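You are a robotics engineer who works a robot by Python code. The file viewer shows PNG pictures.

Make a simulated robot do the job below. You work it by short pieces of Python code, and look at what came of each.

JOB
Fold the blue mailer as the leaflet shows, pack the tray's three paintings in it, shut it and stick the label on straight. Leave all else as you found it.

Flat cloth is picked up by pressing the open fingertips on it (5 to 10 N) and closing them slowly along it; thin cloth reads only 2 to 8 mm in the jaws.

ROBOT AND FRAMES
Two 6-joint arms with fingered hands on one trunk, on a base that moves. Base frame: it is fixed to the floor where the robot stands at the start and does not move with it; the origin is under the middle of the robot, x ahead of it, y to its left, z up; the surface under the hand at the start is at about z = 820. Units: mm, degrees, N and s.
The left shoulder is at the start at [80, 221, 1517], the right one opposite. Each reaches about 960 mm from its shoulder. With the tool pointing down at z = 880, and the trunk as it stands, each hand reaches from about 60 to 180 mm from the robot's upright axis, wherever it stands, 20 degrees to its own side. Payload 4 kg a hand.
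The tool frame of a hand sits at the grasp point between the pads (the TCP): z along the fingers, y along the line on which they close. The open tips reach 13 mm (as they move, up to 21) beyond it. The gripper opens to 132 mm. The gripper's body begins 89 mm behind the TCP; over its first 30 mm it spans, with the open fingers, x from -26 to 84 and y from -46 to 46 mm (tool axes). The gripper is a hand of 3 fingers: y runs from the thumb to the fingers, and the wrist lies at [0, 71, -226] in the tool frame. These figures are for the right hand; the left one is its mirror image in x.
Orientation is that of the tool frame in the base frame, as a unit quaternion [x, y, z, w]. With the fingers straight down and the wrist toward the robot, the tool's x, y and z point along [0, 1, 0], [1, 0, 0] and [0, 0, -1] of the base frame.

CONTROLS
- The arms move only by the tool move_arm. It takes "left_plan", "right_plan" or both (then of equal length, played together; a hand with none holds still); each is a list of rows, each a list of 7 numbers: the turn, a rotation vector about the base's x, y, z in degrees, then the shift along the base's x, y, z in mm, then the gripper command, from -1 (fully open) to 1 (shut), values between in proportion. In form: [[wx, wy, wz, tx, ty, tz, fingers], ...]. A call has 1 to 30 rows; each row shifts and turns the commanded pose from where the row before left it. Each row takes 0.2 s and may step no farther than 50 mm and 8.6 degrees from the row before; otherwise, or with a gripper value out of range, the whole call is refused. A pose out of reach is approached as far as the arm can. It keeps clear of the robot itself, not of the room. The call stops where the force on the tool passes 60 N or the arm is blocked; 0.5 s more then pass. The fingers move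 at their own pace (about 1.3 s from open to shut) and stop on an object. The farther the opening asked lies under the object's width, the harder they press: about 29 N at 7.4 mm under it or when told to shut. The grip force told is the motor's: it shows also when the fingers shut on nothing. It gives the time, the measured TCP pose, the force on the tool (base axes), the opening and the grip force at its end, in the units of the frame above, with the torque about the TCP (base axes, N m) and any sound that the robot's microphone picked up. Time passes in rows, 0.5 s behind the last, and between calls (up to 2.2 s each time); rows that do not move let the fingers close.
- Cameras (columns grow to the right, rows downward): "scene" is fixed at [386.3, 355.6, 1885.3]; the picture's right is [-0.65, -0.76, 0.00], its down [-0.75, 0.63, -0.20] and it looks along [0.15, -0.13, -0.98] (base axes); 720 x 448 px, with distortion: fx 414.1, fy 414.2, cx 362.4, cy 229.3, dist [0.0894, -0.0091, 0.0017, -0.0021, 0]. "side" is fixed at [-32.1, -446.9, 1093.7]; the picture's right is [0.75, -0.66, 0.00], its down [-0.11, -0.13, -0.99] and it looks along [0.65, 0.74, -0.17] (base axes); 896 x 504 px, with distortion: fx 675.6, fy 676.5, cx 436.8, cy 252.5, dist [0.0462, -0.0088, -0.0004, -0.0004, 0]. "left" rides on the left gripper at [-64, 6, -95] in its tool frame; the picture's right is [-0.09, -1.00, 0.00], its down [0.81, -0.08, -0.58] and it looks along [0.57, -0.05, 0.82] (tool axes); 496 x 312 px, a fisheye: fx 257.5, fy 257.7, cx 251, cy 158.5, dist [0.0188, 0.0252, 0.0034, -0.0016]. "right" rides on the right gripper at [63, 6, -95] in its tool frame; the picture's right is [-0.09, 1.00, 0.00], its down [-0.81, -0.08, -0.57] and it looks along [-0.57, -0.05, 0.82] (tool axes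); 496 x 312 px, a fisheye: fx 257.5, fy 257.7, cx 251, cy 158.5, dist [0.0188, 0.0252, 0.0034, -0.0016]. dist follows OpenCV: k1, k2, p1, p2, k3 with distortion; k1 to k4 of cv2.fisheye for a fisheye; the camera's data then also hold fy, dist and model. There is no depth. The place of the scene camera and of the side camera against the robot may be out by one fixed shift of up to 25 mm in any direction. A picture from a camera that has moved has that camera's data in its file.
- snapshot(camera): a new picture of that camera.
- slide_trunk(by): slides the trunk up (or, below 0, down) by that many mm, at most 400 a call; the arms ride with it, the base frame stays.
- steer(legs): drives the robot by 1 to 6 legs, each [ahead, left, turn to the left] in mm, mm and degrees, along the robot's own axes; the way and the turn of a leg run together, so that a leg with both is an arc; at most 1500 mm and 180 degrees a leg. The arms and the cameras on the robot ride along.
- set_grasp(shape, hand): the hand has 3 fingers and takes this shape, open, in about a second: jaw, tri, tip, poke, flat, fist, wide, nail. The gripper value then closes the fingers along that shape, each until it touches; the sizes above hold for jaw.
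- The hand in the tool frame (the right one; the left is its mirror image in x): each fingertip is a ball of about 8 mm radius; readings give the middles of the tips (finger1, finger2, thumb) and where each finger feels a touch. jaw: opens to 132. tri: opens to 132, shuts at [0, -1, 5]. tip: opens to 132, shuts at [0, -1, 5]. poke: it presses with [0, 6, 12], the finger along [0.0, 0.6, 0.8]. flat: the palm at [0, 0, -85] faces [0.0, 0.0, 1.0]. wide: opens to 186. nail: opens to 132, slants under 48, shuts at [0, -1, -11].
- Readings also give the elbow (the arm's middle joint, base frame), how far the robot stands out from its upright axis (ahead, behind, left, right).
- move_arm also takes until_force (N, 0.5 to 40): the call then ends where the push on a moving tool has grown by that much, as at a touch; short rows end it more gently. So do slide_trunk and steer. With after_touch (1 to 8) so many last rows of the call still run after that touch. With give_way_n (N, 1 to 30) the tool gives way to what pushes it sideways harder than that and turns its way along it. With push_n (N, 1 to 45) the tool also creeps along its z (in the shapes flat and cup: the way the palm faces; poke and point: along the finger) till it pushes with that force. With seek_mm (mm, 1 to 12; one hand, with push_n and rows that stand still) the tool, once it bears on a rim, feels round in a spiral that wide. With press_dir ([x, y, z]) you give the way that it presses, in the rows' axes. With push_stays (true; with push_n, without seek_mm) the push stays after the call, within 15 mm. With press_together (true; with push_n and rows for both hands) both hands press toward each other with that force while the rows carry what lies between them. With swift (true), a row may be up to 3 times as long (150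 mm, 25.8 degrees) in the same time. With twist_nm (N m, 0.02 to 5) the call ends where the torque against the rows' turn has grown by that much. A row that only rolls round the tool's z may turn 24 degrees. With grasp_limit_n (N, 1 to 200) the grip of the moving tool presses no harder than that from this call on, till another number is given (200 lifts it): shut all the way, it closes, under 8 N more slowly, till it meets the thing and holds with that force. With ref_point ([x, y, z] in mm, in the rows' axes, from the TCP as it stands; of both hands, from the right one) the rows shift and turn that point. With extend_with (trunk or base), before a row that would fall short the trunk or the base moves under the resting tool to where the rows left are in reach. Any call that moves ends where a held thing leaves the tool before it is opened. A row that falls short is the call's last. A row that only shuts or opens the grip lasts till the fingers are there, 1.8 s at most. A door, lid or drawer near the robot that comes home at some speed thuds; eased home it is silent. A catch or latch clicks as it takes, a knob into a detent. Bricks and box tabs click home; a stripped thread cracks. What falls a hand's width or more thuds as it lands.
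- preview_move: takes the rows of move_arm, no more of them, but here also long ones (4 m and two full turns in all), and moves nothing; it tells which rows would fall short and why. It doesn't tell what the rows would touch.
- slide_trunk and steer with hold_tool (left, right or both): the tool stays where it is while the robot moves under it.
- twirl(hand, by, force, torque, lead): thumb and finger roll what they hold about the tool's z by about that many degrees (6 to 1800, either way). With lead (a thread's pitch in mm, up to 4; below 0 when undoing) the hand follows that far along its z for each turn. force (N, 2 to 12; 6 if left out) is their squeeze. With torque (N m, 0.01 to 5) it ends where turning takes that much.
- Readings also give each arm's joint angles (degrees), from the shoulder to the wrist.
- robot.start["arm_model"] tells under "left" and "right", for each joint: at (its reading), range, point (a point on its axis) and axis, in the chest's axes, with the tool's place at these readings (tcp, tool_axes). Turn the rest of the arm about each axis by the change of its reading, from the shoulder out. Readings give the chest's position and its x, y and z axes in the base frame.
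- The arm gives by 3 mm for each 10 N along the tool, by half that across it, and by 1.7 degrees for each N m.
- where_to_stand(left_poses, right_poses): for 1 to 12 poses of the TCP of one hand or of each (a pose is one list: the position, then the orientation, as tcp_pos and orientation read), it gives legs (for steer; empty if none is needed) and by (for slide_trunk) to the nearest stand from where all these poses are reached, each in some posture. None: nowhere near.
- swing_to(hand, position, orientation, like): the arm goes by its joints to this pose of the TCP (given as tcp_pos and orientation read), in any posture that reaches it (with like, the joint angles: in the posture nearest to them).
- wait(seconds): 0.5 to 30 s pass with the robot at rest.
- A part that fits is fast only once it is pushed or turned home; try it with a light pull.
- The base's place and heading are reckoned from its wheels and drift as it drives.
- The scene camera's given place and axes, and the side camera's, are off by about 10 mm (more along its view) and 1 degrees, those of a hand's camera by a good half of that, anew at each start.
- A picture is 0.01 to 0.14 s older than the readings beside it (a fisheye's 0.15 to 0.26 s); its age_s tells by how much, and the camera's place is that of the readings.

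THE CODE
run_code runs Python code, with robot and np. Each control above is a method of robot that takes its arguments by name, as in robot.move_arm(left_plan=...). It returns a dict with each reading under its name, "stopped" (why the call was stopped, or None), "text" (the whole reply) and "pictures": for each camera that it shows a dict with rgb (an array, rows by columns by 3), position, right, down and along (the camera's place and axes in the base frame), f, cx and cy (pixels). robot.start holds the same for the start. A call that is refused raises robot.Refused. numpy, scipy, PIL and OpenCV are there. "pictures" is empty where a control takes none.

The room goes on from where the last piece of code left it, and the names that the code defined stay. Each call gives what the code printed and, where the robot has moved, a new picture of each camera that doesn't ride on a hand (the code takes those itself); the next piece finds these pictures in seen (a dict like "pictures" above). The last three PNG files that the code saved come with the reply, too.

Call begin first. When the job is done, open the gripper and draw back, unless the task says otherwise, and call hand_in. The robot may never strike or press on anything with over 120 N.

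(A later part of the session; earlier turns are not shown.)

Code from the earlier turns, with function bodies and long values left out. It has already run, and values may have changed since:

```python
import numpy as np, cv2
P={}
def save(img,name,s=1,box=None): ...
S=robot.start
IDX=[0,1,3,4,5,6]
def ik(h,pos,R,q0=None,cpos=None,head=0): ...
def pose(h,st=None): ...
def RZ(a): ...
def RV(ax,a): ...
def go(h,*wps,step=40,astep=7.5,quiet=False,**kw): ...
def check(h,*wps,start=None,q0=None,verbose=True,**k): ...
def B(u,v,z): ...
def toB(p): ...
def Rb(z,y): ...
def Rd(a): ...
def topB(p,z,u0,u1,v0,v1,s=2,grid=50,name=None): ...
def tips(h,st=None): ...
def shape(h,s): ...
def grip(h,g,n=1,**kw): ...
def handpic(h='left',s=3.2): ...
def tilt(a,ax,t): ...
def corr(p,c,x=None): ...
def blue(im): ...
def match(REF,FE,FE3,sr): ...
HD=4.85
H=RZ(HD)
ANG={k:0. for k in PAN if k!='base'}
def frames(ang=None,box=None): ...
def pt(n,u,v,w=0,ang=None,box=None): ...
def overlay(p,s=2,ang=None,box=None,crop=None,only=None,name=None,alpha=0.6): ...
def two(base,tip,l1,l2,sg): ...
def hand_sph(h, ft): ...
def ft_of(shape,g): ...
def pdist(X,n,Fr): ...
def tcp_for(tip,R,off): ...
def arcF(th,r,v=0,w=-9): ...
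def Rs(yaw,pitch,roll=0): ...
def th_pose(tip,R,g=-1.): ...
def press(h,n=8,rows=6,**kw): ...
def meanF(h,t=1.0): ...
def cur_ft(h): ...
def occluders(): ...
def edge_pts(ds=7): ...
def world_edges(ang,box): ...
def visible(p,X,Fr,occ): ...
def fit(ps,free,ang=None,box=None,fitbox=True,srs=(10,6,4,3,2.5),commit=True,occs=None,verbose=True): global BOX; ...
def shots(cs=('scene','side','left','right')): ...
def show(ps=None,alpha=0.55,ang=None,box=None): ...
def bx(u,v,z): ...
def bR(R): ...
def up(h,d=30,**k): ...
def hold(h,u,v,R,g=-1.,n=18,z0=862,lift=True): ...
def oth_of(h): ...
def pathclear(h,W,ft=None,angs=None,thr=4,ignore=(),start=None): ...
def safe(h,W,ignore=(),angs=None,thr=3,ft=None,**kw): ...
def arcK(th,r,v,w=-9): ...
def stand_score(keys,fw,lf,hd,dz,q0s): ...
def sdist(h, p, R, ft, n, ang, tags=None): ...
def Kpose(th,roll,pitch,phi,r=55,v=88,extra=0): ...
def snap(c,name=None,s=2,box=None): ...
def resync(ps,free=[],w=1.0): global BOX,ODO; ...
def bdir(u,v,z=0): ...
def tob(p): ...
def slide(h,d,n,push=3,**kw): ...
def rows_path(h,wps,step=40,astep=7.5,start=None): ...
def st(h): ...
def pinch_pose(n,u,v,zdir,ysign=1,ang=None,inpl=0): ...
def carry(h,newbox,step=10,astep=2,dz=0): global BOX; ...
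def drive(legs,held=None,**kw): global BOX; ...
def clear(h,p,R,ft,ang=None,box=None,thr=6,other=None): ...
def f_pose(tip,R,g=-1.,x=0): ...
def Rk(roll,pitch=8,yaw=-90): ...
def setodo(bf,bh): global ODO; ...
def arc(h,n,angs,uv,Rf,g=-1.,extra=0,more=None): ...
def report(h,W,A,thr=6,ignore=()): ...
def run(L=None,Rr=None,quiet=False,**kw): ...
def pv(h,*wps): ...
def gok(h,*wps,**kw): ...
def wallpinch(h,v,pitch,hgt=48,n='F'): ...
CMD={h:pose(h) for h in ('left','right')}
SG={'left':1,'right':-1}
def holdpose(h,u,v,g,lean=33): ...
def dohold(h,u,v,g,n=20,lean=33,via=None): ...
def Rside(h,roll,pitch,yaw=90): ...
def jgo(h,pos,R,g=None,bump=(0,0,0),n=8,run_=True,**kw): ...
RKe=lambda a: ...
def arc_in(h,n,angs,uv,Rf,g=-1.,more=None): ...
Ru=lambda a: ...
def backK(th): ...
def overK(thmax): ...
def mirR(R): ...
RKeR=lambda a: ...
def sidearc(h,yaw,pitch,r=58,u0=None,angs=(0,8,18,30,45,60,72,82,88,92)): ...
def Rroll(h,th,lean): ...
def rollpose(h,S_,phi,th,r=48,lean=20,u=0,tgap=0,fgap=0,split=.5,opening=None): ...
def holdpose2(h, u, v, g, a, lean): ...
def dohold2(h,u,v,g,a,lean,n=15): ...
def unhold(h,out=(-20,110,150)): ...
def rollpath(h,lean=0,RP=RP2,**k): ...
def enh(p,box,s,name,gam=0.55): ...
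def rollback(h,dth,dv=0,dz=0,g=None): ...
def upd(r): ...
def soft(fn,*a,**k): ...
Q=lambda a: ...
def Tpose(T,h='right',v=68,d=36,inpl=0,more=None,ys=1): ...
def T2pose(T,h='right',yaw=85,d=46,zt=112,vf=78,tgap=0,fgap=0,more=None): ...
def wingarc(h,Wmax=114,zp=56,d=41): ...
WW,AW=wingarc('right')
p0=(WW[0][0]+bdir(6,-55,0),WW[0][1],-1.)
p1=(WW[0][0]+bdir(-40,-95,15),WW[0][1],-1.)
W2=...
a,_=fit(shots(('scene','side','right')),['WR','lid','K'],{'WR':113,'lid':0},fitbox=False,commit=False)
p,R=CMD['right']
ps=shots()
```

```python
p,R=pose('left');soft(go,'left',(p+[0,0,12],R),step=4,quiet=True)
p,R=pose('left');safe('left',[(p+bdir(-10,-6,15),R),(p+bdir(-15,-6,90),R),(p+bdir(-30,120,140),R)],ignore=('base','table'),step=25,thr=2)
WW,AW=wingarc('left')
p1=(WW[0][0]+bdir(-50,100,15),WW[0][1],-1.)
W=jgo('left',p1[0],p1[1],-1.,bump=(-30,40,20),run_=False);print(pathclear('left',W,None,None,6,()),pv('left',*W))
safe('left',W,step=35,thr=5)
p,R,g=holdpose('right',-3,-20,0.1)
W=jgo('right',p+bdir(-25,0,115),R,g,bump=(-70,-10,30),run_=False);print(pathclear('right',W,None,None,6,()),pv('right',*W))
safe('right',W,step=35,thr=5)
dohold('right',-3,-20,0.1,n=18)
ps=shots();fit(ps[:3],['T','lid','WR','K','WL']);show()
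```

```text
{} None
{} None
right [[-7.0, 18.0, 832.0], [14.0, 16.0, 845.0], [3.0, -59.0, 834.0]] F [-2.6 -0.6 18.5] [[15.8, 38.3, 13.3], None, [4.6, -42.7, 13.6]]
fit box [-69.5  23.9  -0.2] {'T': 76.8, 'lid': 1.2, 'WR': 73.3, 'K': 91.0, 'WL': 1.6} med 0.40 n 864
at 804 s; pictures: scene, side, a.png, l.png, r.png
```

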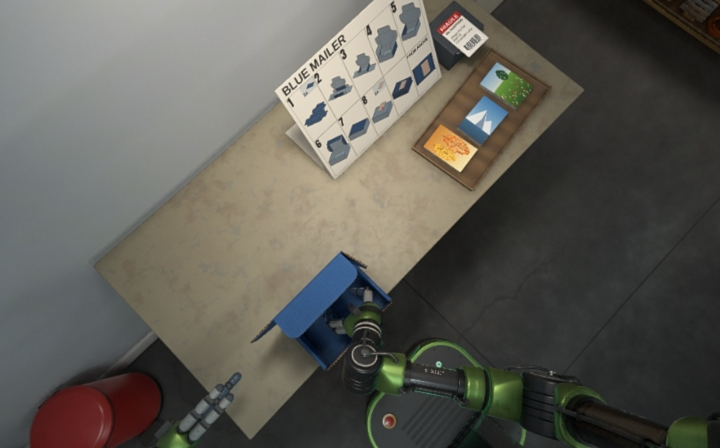

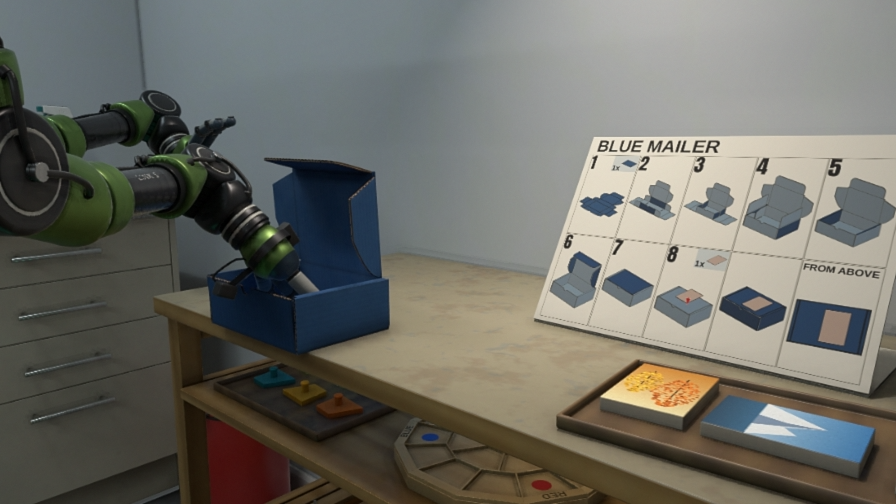

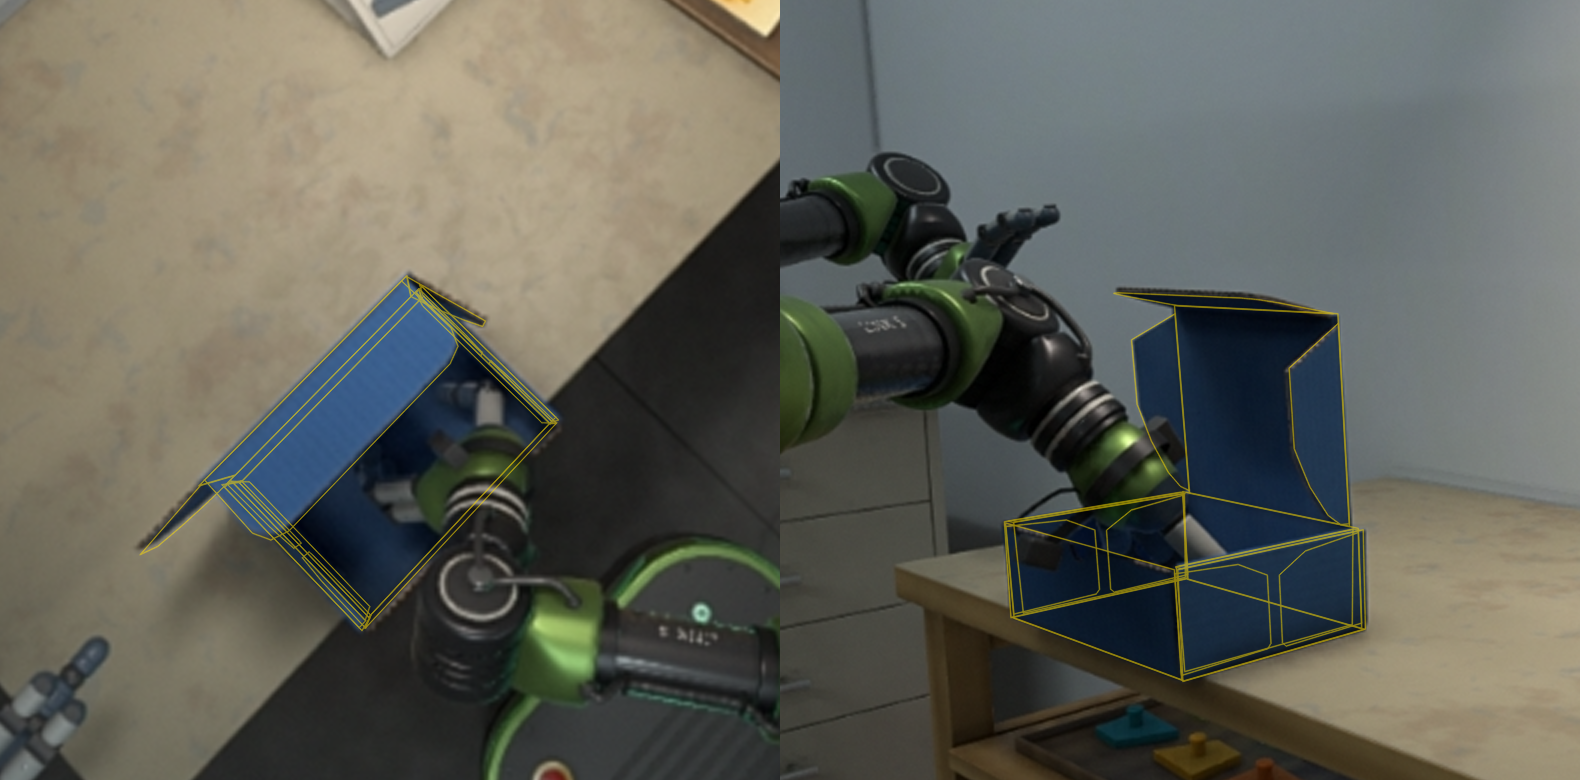

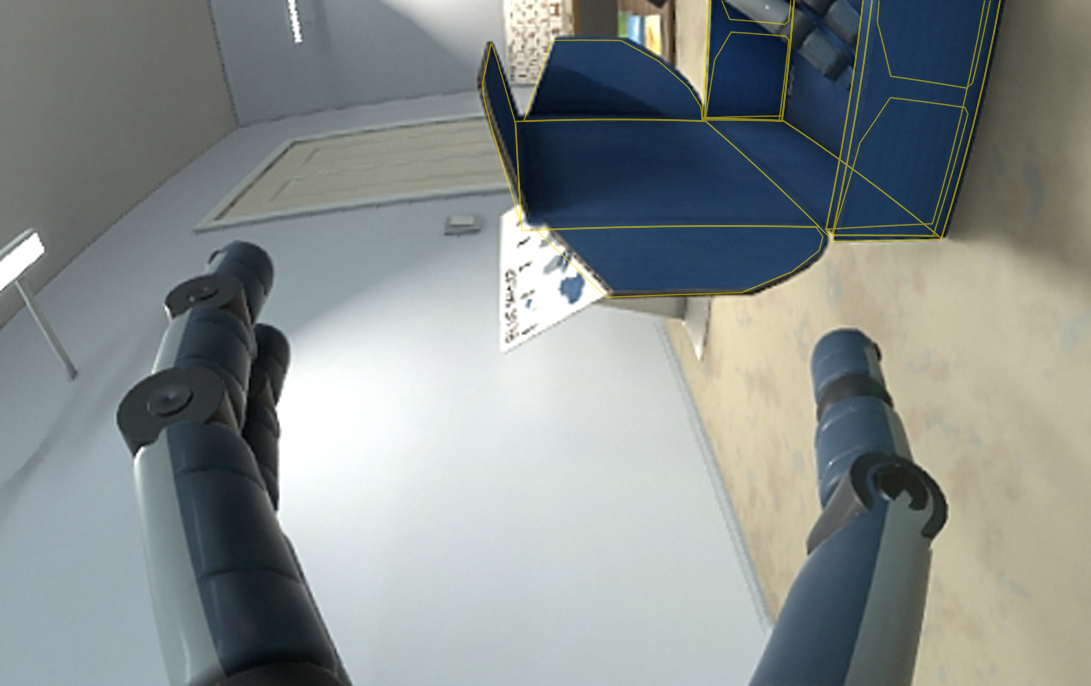

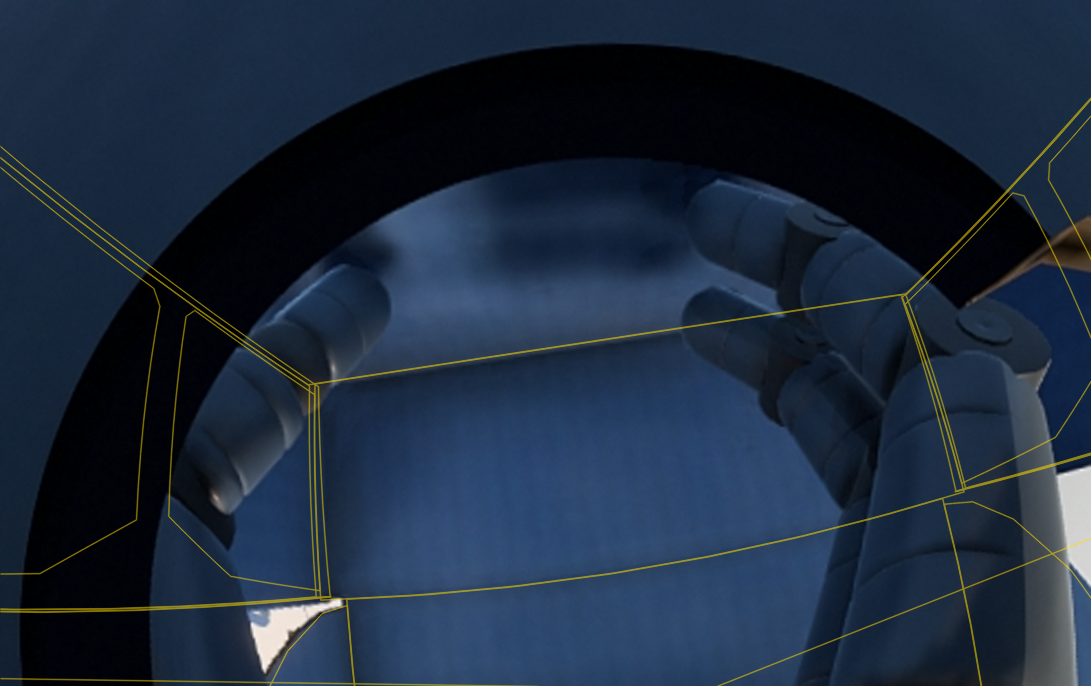

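```python
ANG['WL']=0
WW=[];AW=[]
for a,dl,yaw in [(-10,0,88),(8,4,88),(25,8,88),(45,10,86),(68,9,84),(85,6,82),(100,4,82),(115,2,82)]:
    w,an=arc('left','WL',[a],(149+56,96.6+41),Rside('left',8,4,yaw),more={'lid':dl+1});WW+=w;AW+=an
report('left',WW,AW,thr=8)
p0=(WW[0][0]+bdir(6,55,0),WW[0][1],-1.)
print(pv('left',p0,*WW))
safe('left',[p0,WW[0]],step=18)
for w in (WW[1:4],WW[4:6],WW[6:]):
    gok('left',*w,step=4.5,quiet=True);print(meanF('left',.5),S.get('left_touch'))
a,_=fit(shots(('scene','side','left')),['WL','lid','K'],{'WL':110,'lid':4},fitbox=False,commit=False)
p,R=CMD['left'];gok('left',(p+bdir(0,30,0),R),step=5,quiet=True);gok('left',(p+bdir(-25,100,10),R),step=20,quiet=True)
ps=shots();fit(ps[:3],['T','lid','WR','WL','K'],{'WL':76});show()
```

```text
{'WL': -10, 'lid': 1} {'WL:t2': -2.0, 'WL:t3': -0.0}
{'WL': 8, 'lid': 5} {'WL:t2': 2.0, 'WL:t3': 0.0}
{'WL': 25, 'lid': 9} {'WL:t3': -0.0}
{'WL': 45, 'lid': 11} {'WL:t3': 0.0}
{'WL': 68, 'lid': 10} {'WL:t3': 0.0}
{'WL': 85, 'lid': 7} {'WL:t3': -0.0}
{'WL': 100, 'lid': 5} {'WL:t3': -0.0}
{'WL': 115, 'lid': 3} {'WL:t3': -0.0}
None
[ 3.6  1.  -0. ] [None, None, [-5.9, -82.3, 9.0]]
[ 1.9  2.6 -0.4] [None, None, [-1.4, -73.8, 12.6]]
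[-0.   3.2  0.3] [None, None, [2.1, -74.7, 11.3]]
fit box [-69.5  23.9  -0.2] {'WL': 117.7, 'lid': -0.0, 'K': 92.4} med 0.49 n 772
fit box [-70.3  23.6  -0.1] {'T': 77.2, 'lid': -0.8, 'WR': 73.2, 'WL': 83.3, 'K': 90.8} med 0.46 n 903
at 819 s; pictures: scene, side, a.png, l.png, r.png
```

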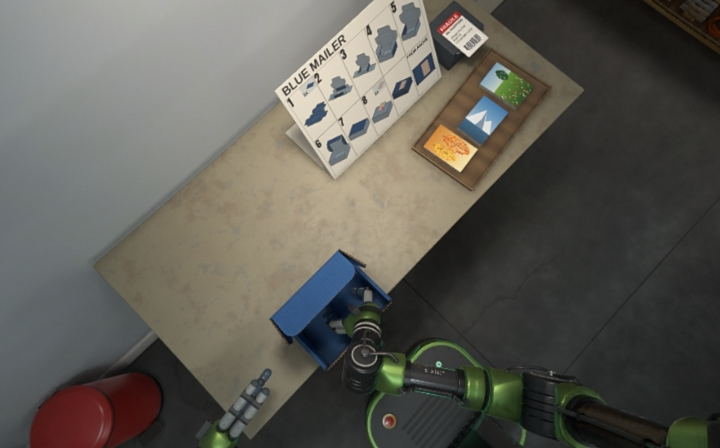

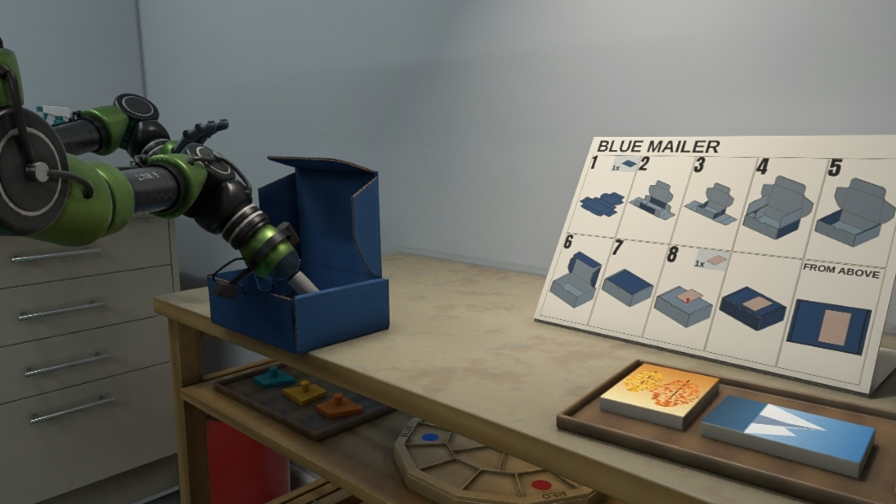

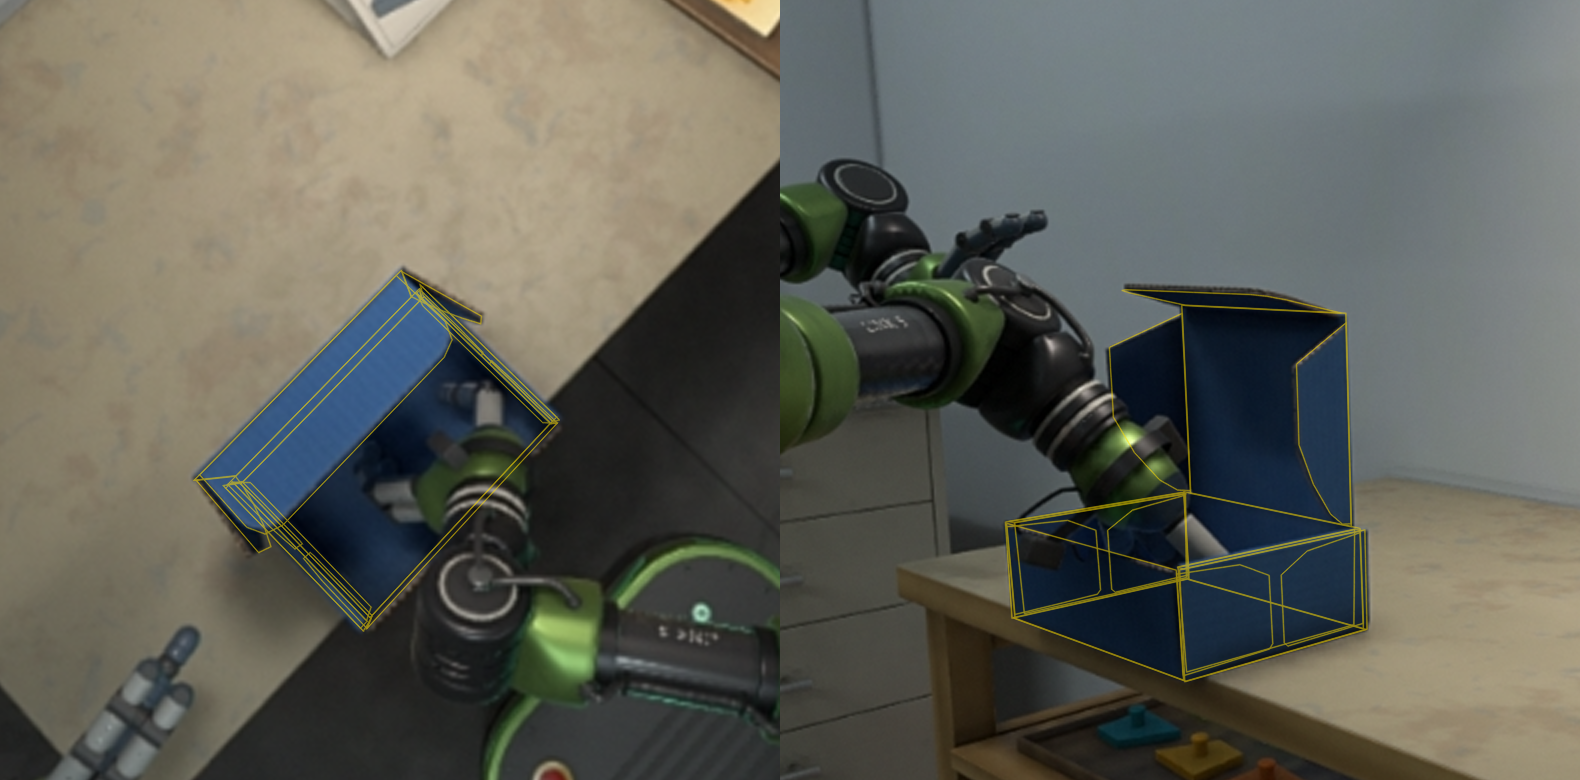

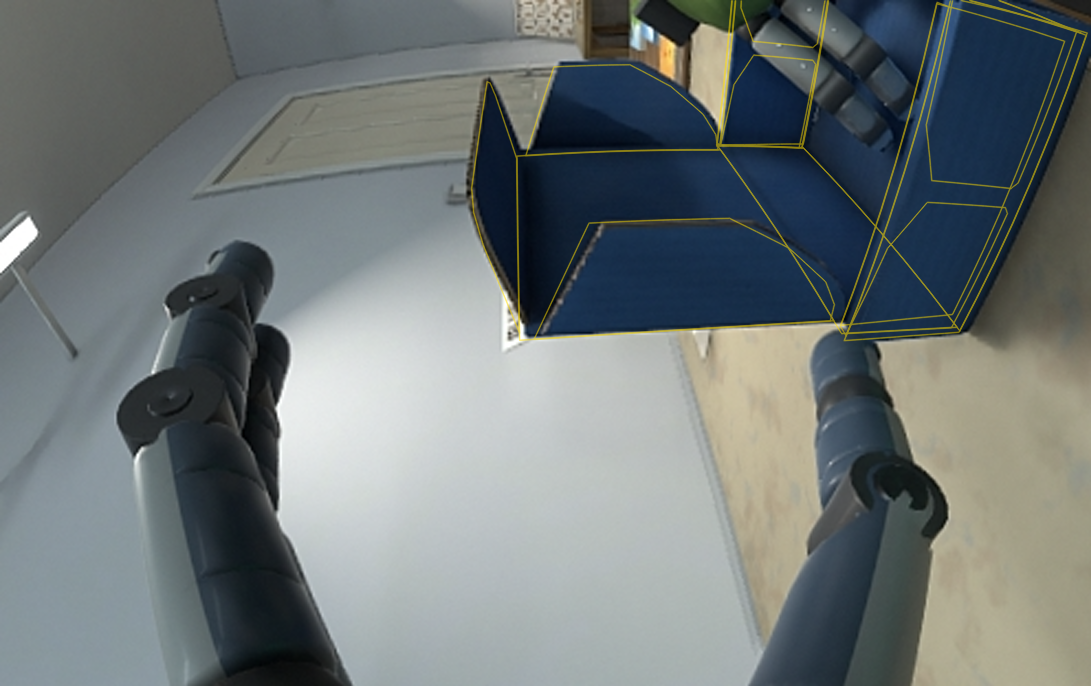

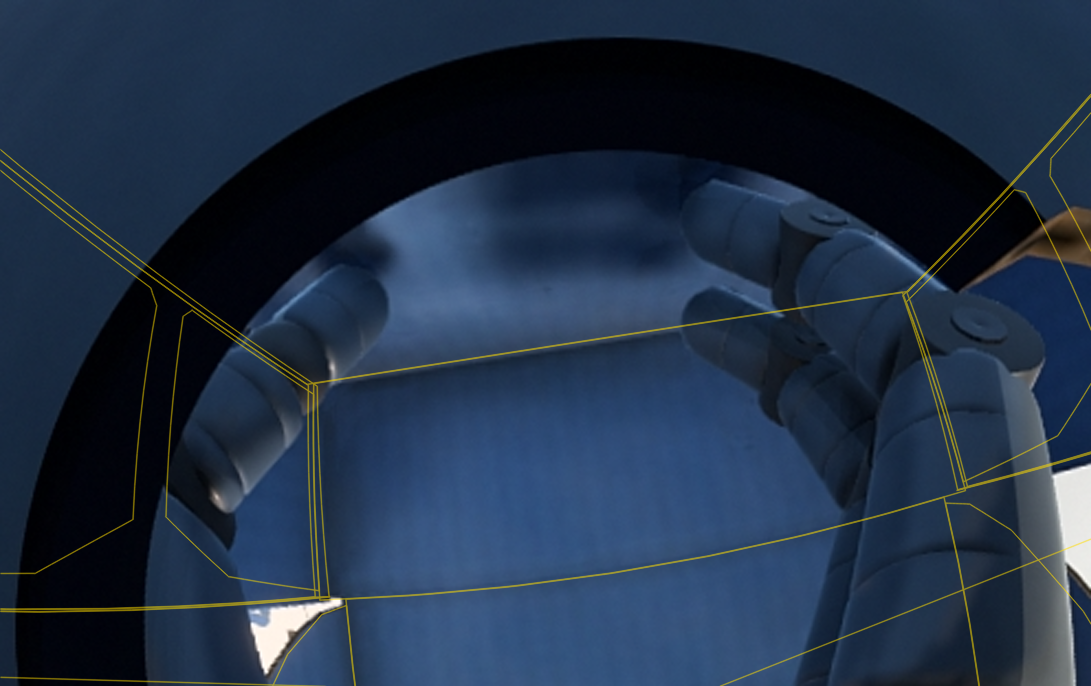

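```python
def ppose(cu,cv,yaw,zb,lean=10,off=25,opening=104):
    # painting centre (B frame), yaw of its long axis (0 = along u), zb = z of its underside
    Rz=H@RZ(yaw)@H.T
    R=Rz@RV(H[:,1],-lean)@Rd(90)
    c=B(cu,cv,zb+8.7+12*np.sin(np.radians(lean)))-Rz@H[:,0]*off
    return c-R@[0,-0.5,4.5],R,1-opening/66
PT=[(10,-488,6.5),(2,-606,3-90),(20,-724,6)]
print(S['trunk travel left (down, up)'],S['stands out'],S['chest position'],S['robot x, y, heading'])
def score(cu,cv,cz,bv,show=False):
    poses=[ppose(*p,826) for p in PT]+[ppose(-35,bv,0,824)]
    m=1e9
    for p,R,g in poses:
        for dz in (0,95):
            q,e=ik('right',p+[0,0,dz],R,[-20,10,0,80,-20,-90,-60],cpos=B(cu,cv,cz),head=HD)
            mm=min(115-abs(q[5]),q[3]-12,172-abs(q[6]))-e
            if show: print(np.round(q)[IDX],round(e))
            m=min(m,mm)
    return m
for bv in (-110,-170):
  for cu in (-596,-550):
    for cv in (-180,-250,-320):
        print(bv,cu,cv,[round(score(cu,cv,cz,bv)) for cz in (1440,1500,1560,1620)])
```

```text
[-691.0, 149.0] [554.0, 290.0, 438.0, 319.0] [-103.7, 374.9, 1439.1] [-101.6, 374.8, 4.9]
-110 -596 -180 [-46, -16, -39, -69]
-110 -596 -250 [-53, -26, -42, -74]
-110 -596 -320 [-55, -45, -72, -103]
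-110 -550 -180 [-85, -45, -15, -45]
-110 -550 -250 [-99, -66, -25, -56]
-110 -550 -320 [-109, -75, -55, -86]
-170 -596 -180 [-46, -16, -39, -69]
-170 -596 -250 [-53, -26, -33, -62]
-170 -596 -320 [-55, -28, -46, -78]
-170 -550 -180 [-85, -45, -15, -45]
-170 -550 -250 [-99, -66, -19, -39]
-170 -550 -320 [-109, -75, -29, -60]
at 819 s; pictures: none, as the robot has not moved
```

```python
score(-596,-200,1500,-130,True)
print()
def ppose(cu,cv,yaw,zb,lean=10,off=25,opening=104,tilt=0):
    Rz=H@RZ(yaw)@H.T
    R=Rz@RV(H[:,0],-tilt)@RV(H[:,1],-lean)@Rd(90)
    c=B(cu,cv,zb+8.7+12*np.sin(np.radians(abs(lean))))-Rz@H[:,0]*off
    return c-R@[0,-0.5,4.5],R,1-opening/66
for name,pp in [('blue',PT[1]),('blue flipped',(2,-606,93)),('orange',PT[0]),('green',PT[2]),('box',(-35,-130,0))]:
    for cz in (1440,1500,1560):
        out=[]
        for dz in (0,95):
            p,R,g=ppose(*pp,826,lean=14);q,e=ik('right',p+[0,0,dz],R,[-20,10,0,80,-20,-90,-60 if 'flip' not in name else -160],cpos=B(-596,-220,cz),head=HD)
            out.append((np.round(q)[IDX].astype(int).tolist(),round(e)))
        print(name,cz,out)
```

```text
[  0.  13.  71. -41. -73. -85.] 0
[  0.  11.  89. -39. -86. -95.] 0
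[ 11.  48.  12. -17. -96.  -7.] 11
[  11.   48.   27.  -18. -115.  -12.] 19
[  27.   25.   52.  -36.  -52. -103.] 0
[  27.   22.   73.  -31.  -67. -115.] 0
[-41.  34.  37. -35. -94. -40.] 0
[ -41.   28.   63.  -38. -110.  -53.] 0

blue 1440 [([8, 40, 37, -20, -115, -8], 3), ([7, 64, 2, -18, -113, -4], 41)]
blue 1500 [([8, 48, 12, -18, -96, -2], 9), ([8, 48, 25, -19, -115, -6], 23)]
blue 1560 [([8, 43, 12, -18, -87, -1], 34), ([8, 42, 28, -19, -109, -5], 0)]
blue flipped 1440 [([18, 16, 77, -1, -54, -172], 104), ([21, 18, 91, 7, -72, -172], 102)]
blue flipped 1500 [([16, 18, 64, -4, -42, -172], 103), ([19, 16, 83, 2, -61, -172], 104)]
blue flipped 1560 [([16, 25, 40, -9, -26, -172], 99), ([17, 16, 72, -2, -49, -172], 104)]
orange 1440 [([-2, 9, 86, -40, -80, -87], 0), ([-2, 10, 100, -39, -92, -97], 0)]
orange 1500 [([-2, 10, 74, -41, -72, -80], 0), ([-2, 9, 91, -39, -85, -91], 0)]
orange 1560 [([-2, 13, 59, -45, -64, -72], 0), ([-2, 9, 81, -40, -77, -85], 0)]
green 1440 [([26, 19, 72, -31, -61, -109], 0), ([26, 19, 87, -28, -75, -117], 0)]
green 1500 [([26, 21, 59, -35, -52, -102], 0), ([26, 19, 78, -29, -66, -112], 0)]
green 1560 [([26, 27, 38, -44, -40, -89], 0), ([26, 19, 67, -32, -57, -106], 0)]
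box 1440 [([-44, 30, 55, -38, -104, -44], 0), ([-44, 28, 73, -42, -115, -56], 8)]
box 1500 [([-44, 35, 35, -36, -93, -36], 0), ([-44, 29, 63, -39, -109, -48], 0)]
box 1560 [([-43, 42, 12, -37, -76, -25], 17), ([-44, 31, 48, -37, -100, -41], 0)]
at 819 s; pictures: none, as the robot has not moved
```

```python
p,R=pose('right');soft(go,'right',(p+[0,0,12],R),step=4,quiet=True)
p,R=pose('right');safe('right',[(p+bdir(-10,6,15),R),(p+bdir(-15,6,85),R)],ignore=('base','table'),step=25,thr=2)
Rp=Rroll('right',88,22);pp=bx(-18,-105.2,822+42)-Rp@[0,-0.5,4.5];g=1-44/66
print(clear('right',pp,Rp,ft_of('jaw',g),thr=10))
safe('right',[(pp+bdir(-15,0,62),Rp,g)],step=20)
ps=shots();fit(ps,['lid','K'])
pp=bx(-18,-105.2,822+42)-Rp@[0,-0.5,4.5]
safe('right',[(pp,Rp,g)],step=12)
grip('right',1.,6,grasp_limit_n=18);st('right');print(S['right_grip_width'],S['right_grasp_force'])
ps=shots();fit(ps,['lid','K']);show()
```

```text
{}
fit box [-70.4  22.5  -0.3] {'lid': 0.9, 'K': 89.5} med 0.52 n 1021
right [[-31.0, -93.0, 861.0], [-9.0, -94.0, 869.0], [-20.0, -115.0, 865.0]] F [-0.5  0.3  0.1] [[10.5, 5.7, 4.8], [-12.1, 6.8, 5.2], [-0.5, -3.0, 4.8]]
6.1 18.2
fit box [-70.9  24.3  -0.7] {'lid': 0.4, 'K': 89.3} med 0.50 n 947
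at 828 s; pictures: scene, side, a.png, l.png, r.png
```

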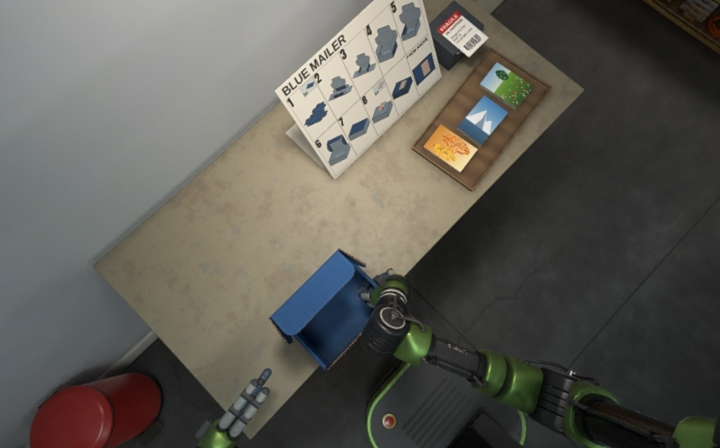

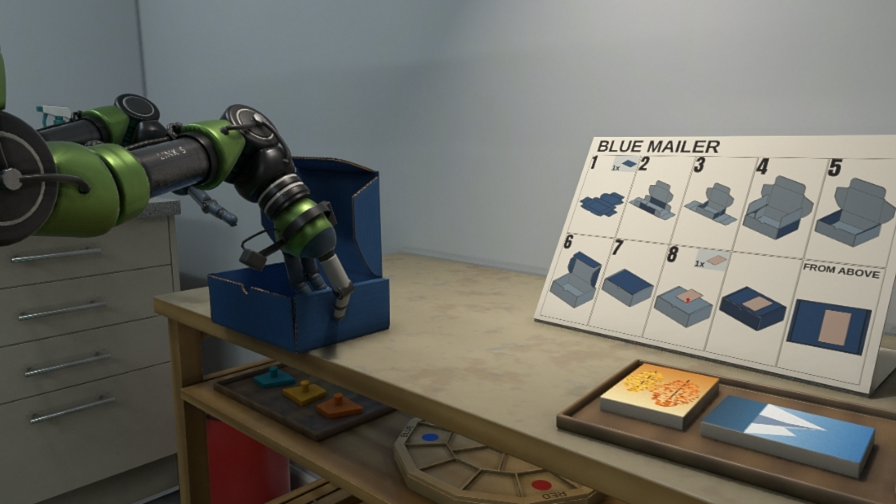

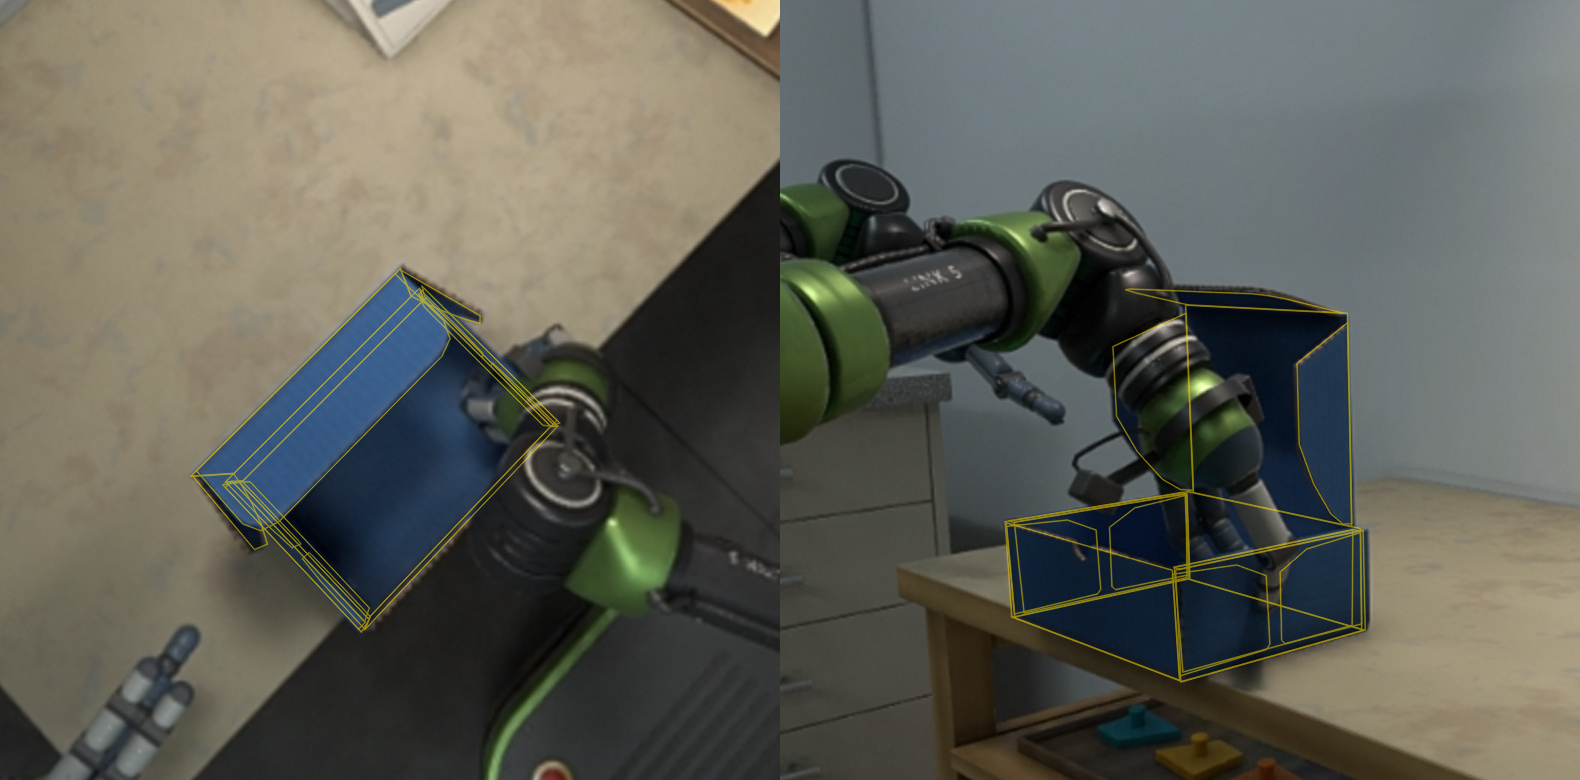

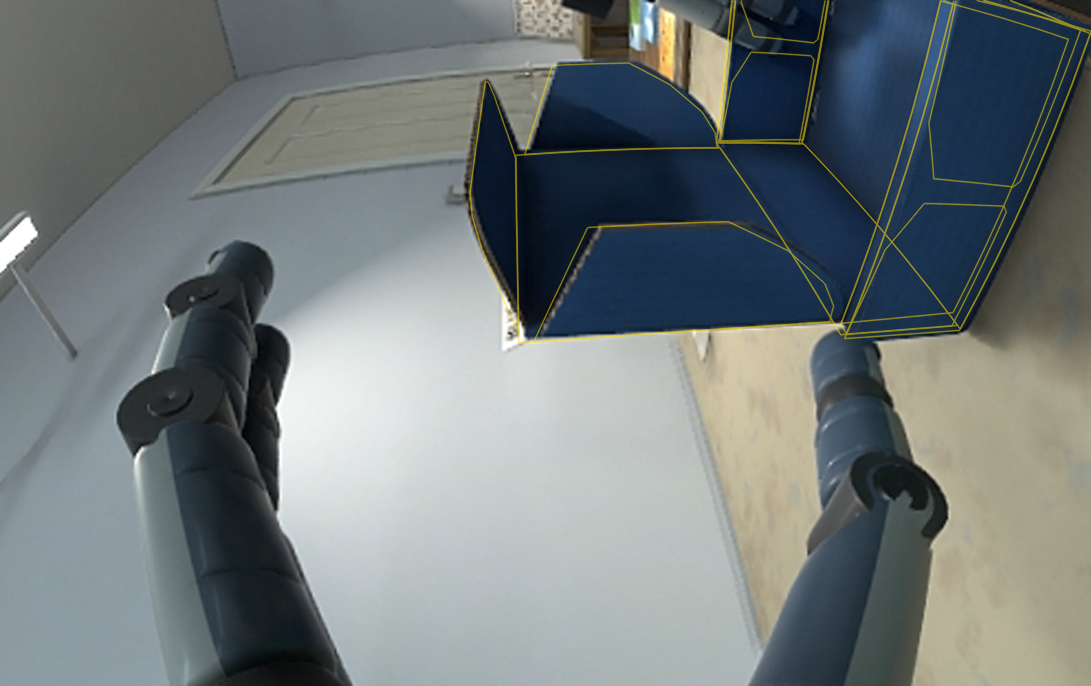

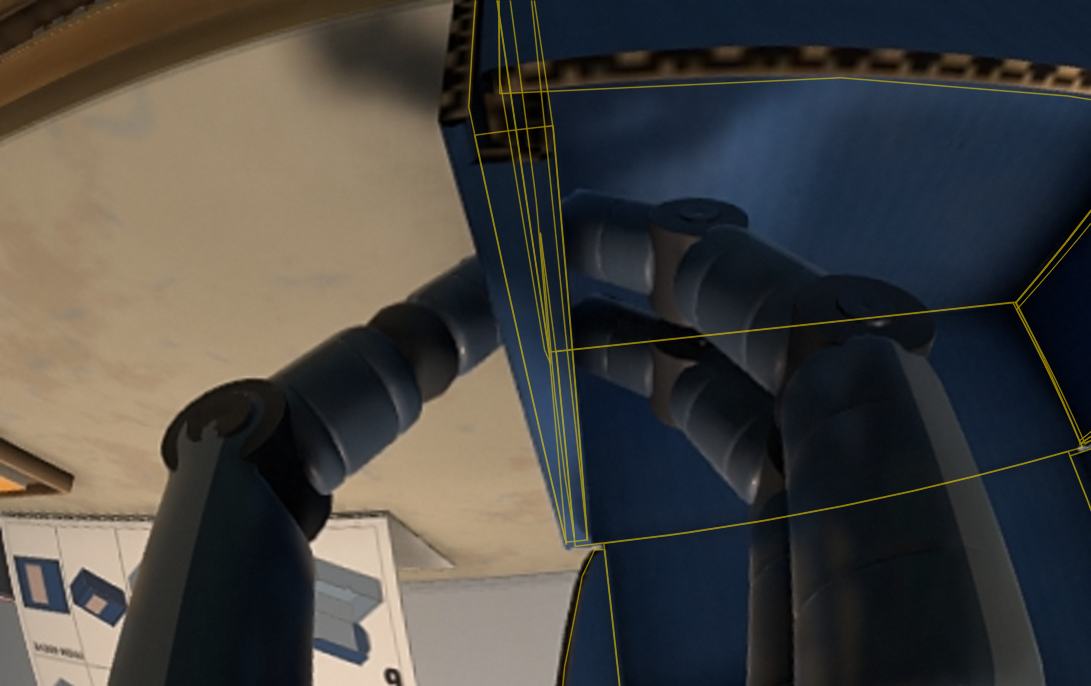

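```python
carry('right',[-38,20,0],step=8);carry('right',[-38,-168,0],step=14)
soft(grip,'right',1-44/66,4)
p,R=CMD['right'];safe('right',[(p+bdir(-12,0,58),R),(p+bdir(-70,-30,110),RV(bdir(0,1),-10)@R)],step=15,ignore=('SR','MR','IR','eFR','eKR'))
p,R=CMD['left'];safe('left',[(B(-190,330,1080),RZ(25)@R)],step=40)
ps=shots();fit(ps[:2],['lid','K'],srs=(14,10,6,4,3));fit(ps,['lid','K','T']);show()
print(toB(S['left_elbow']),toB(S['right_elbow']),toB(pose('left')[0]))
```

```text
right [[-28.0, -97.0, 860.0], [-7.0, -96.0, 869.0], [-18.0, -116.0, 865.0]] F [-0.6  0.1  0.6] [[10.9, 5.8, 5.0], [-12.8, 7.4, 4.8], [-0.1, -3.5, 3.4]]
right [[-29.0, -96.0, 861.0], [-6.0, -96.0, 869.0], [-18.0, -117.0, 865.0]] F [0.7 0.  1.1] [[12.3, 5.5, 3.8], [-11.9, 5.6, 3.6], [-0.1, -2.9, 3.8]]
fit box [ -36.6 -169.4   -1. ] {'lid': -5.5, 'K': 93.9} med 0.41 n 657
fit box [ -36.1 -169.9   -0.9] {'lid': -4.8, 'K': 93.5, 'T': 77.6} med 0.30 n 953
[-529.8  257.3 1062.2] [-566.4 -157.6 1064.2] [-189.8  332.4 1081.2]
at 840 s; pictures: scene, side, a.png, l.png, r.png
```

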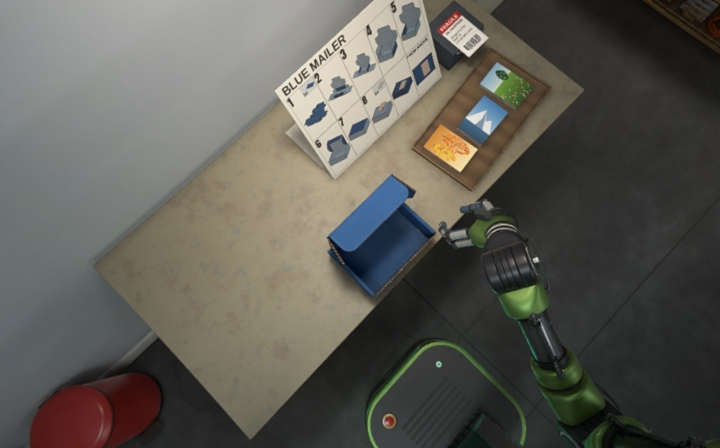

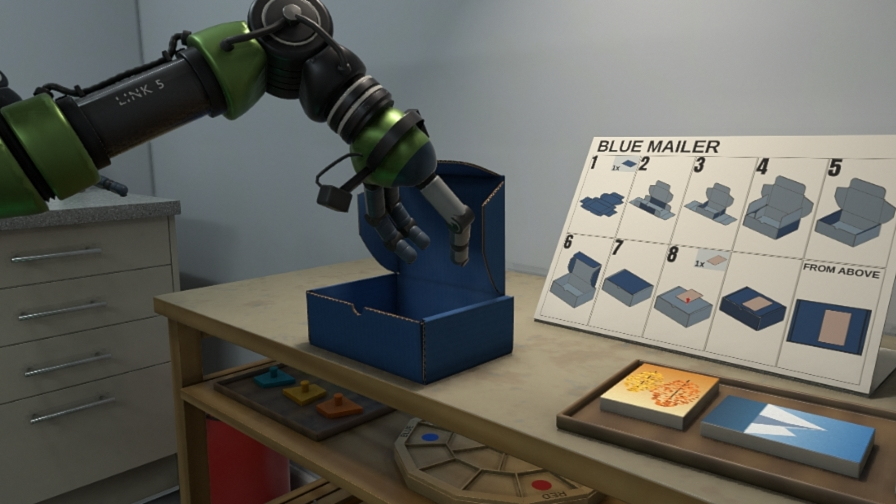

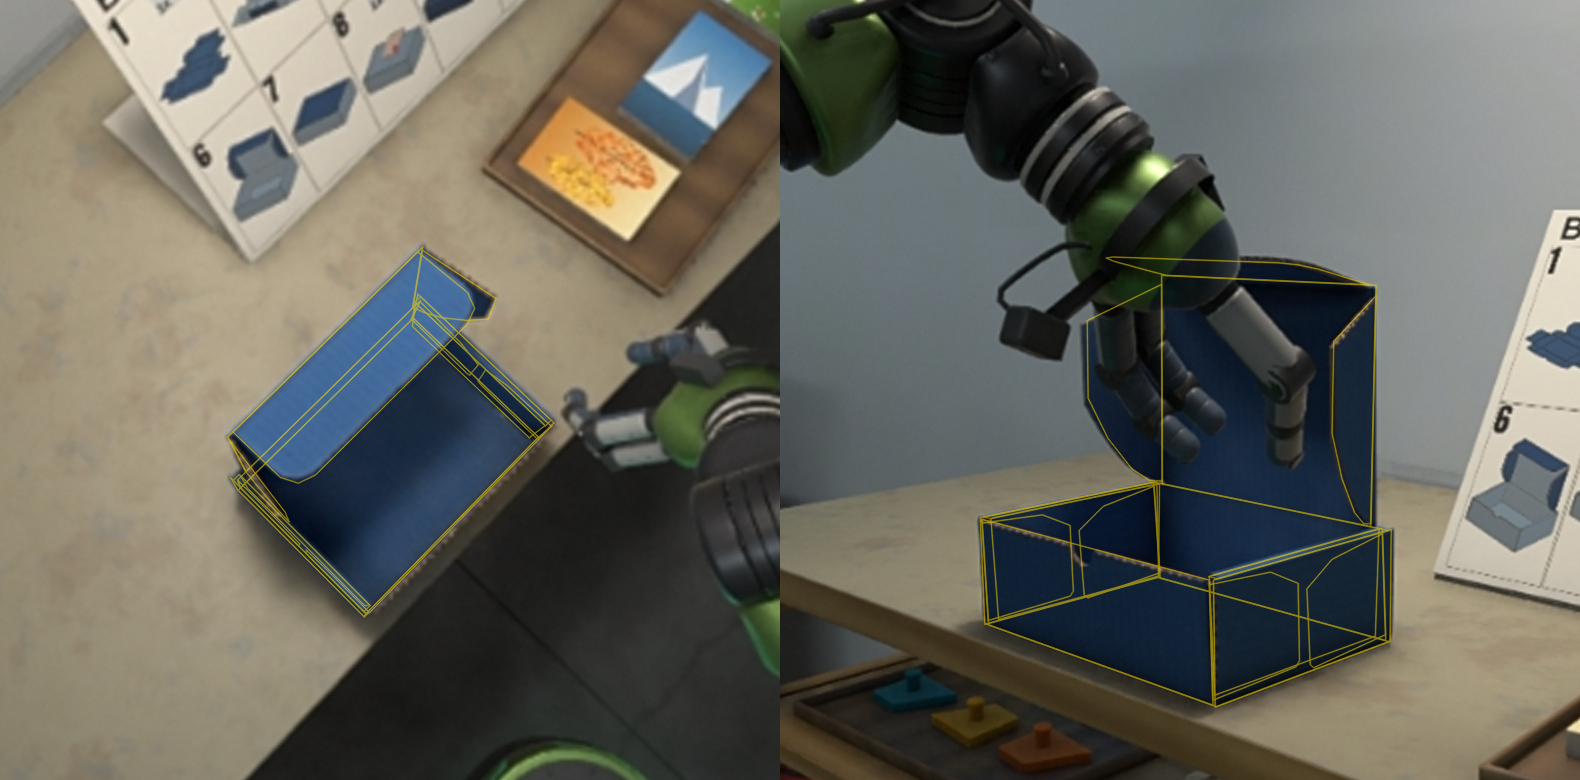

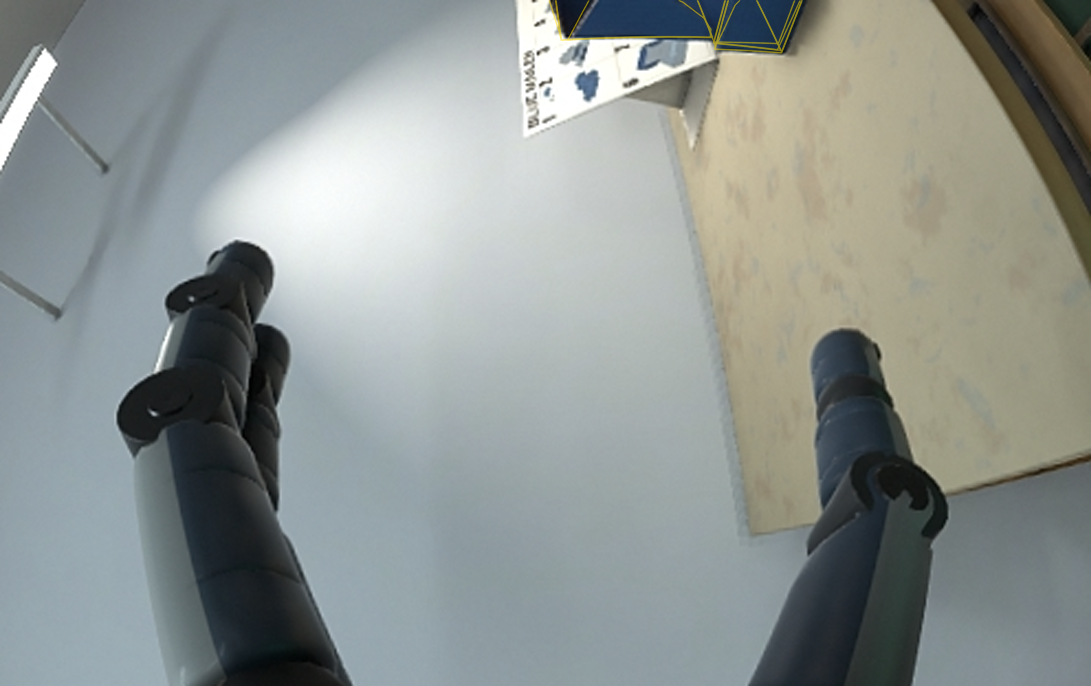

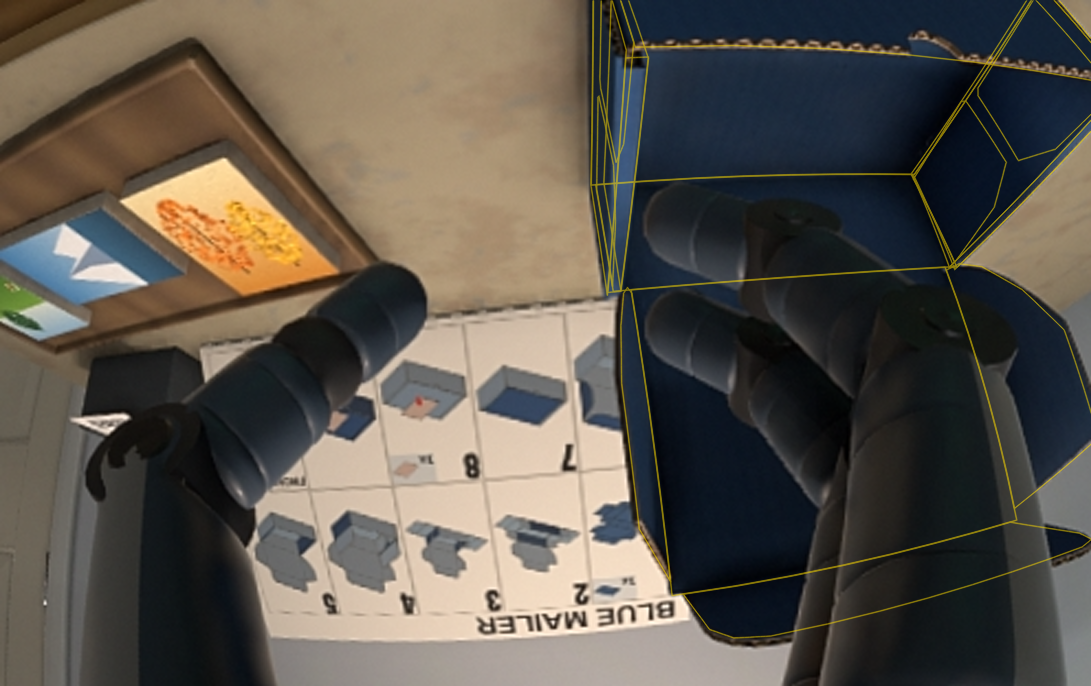

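```python
ANG.update(K=91,lid=-1.5)
upd(robot.slide_trunk(by=60))
for h in ('left','right'): CMD[h]=pose(h)
drive([[0,-300,0]])
print(toB(S['chest position']),toB(pose('right')[0]),toB(pose('left')[0]))
ps=shots()
save(P['right'],'r.png',2.2);save(P['left'],'l.png',2.2)
```

```text
[-78.2, 78.2, 4.7] None
[-595.7 -246.7 1497.1] [-127.6 -604.1 1036.9] [-187.9   34.5 1141.3]
at 844 s; pictures: scene, side, r.png, l.png
```

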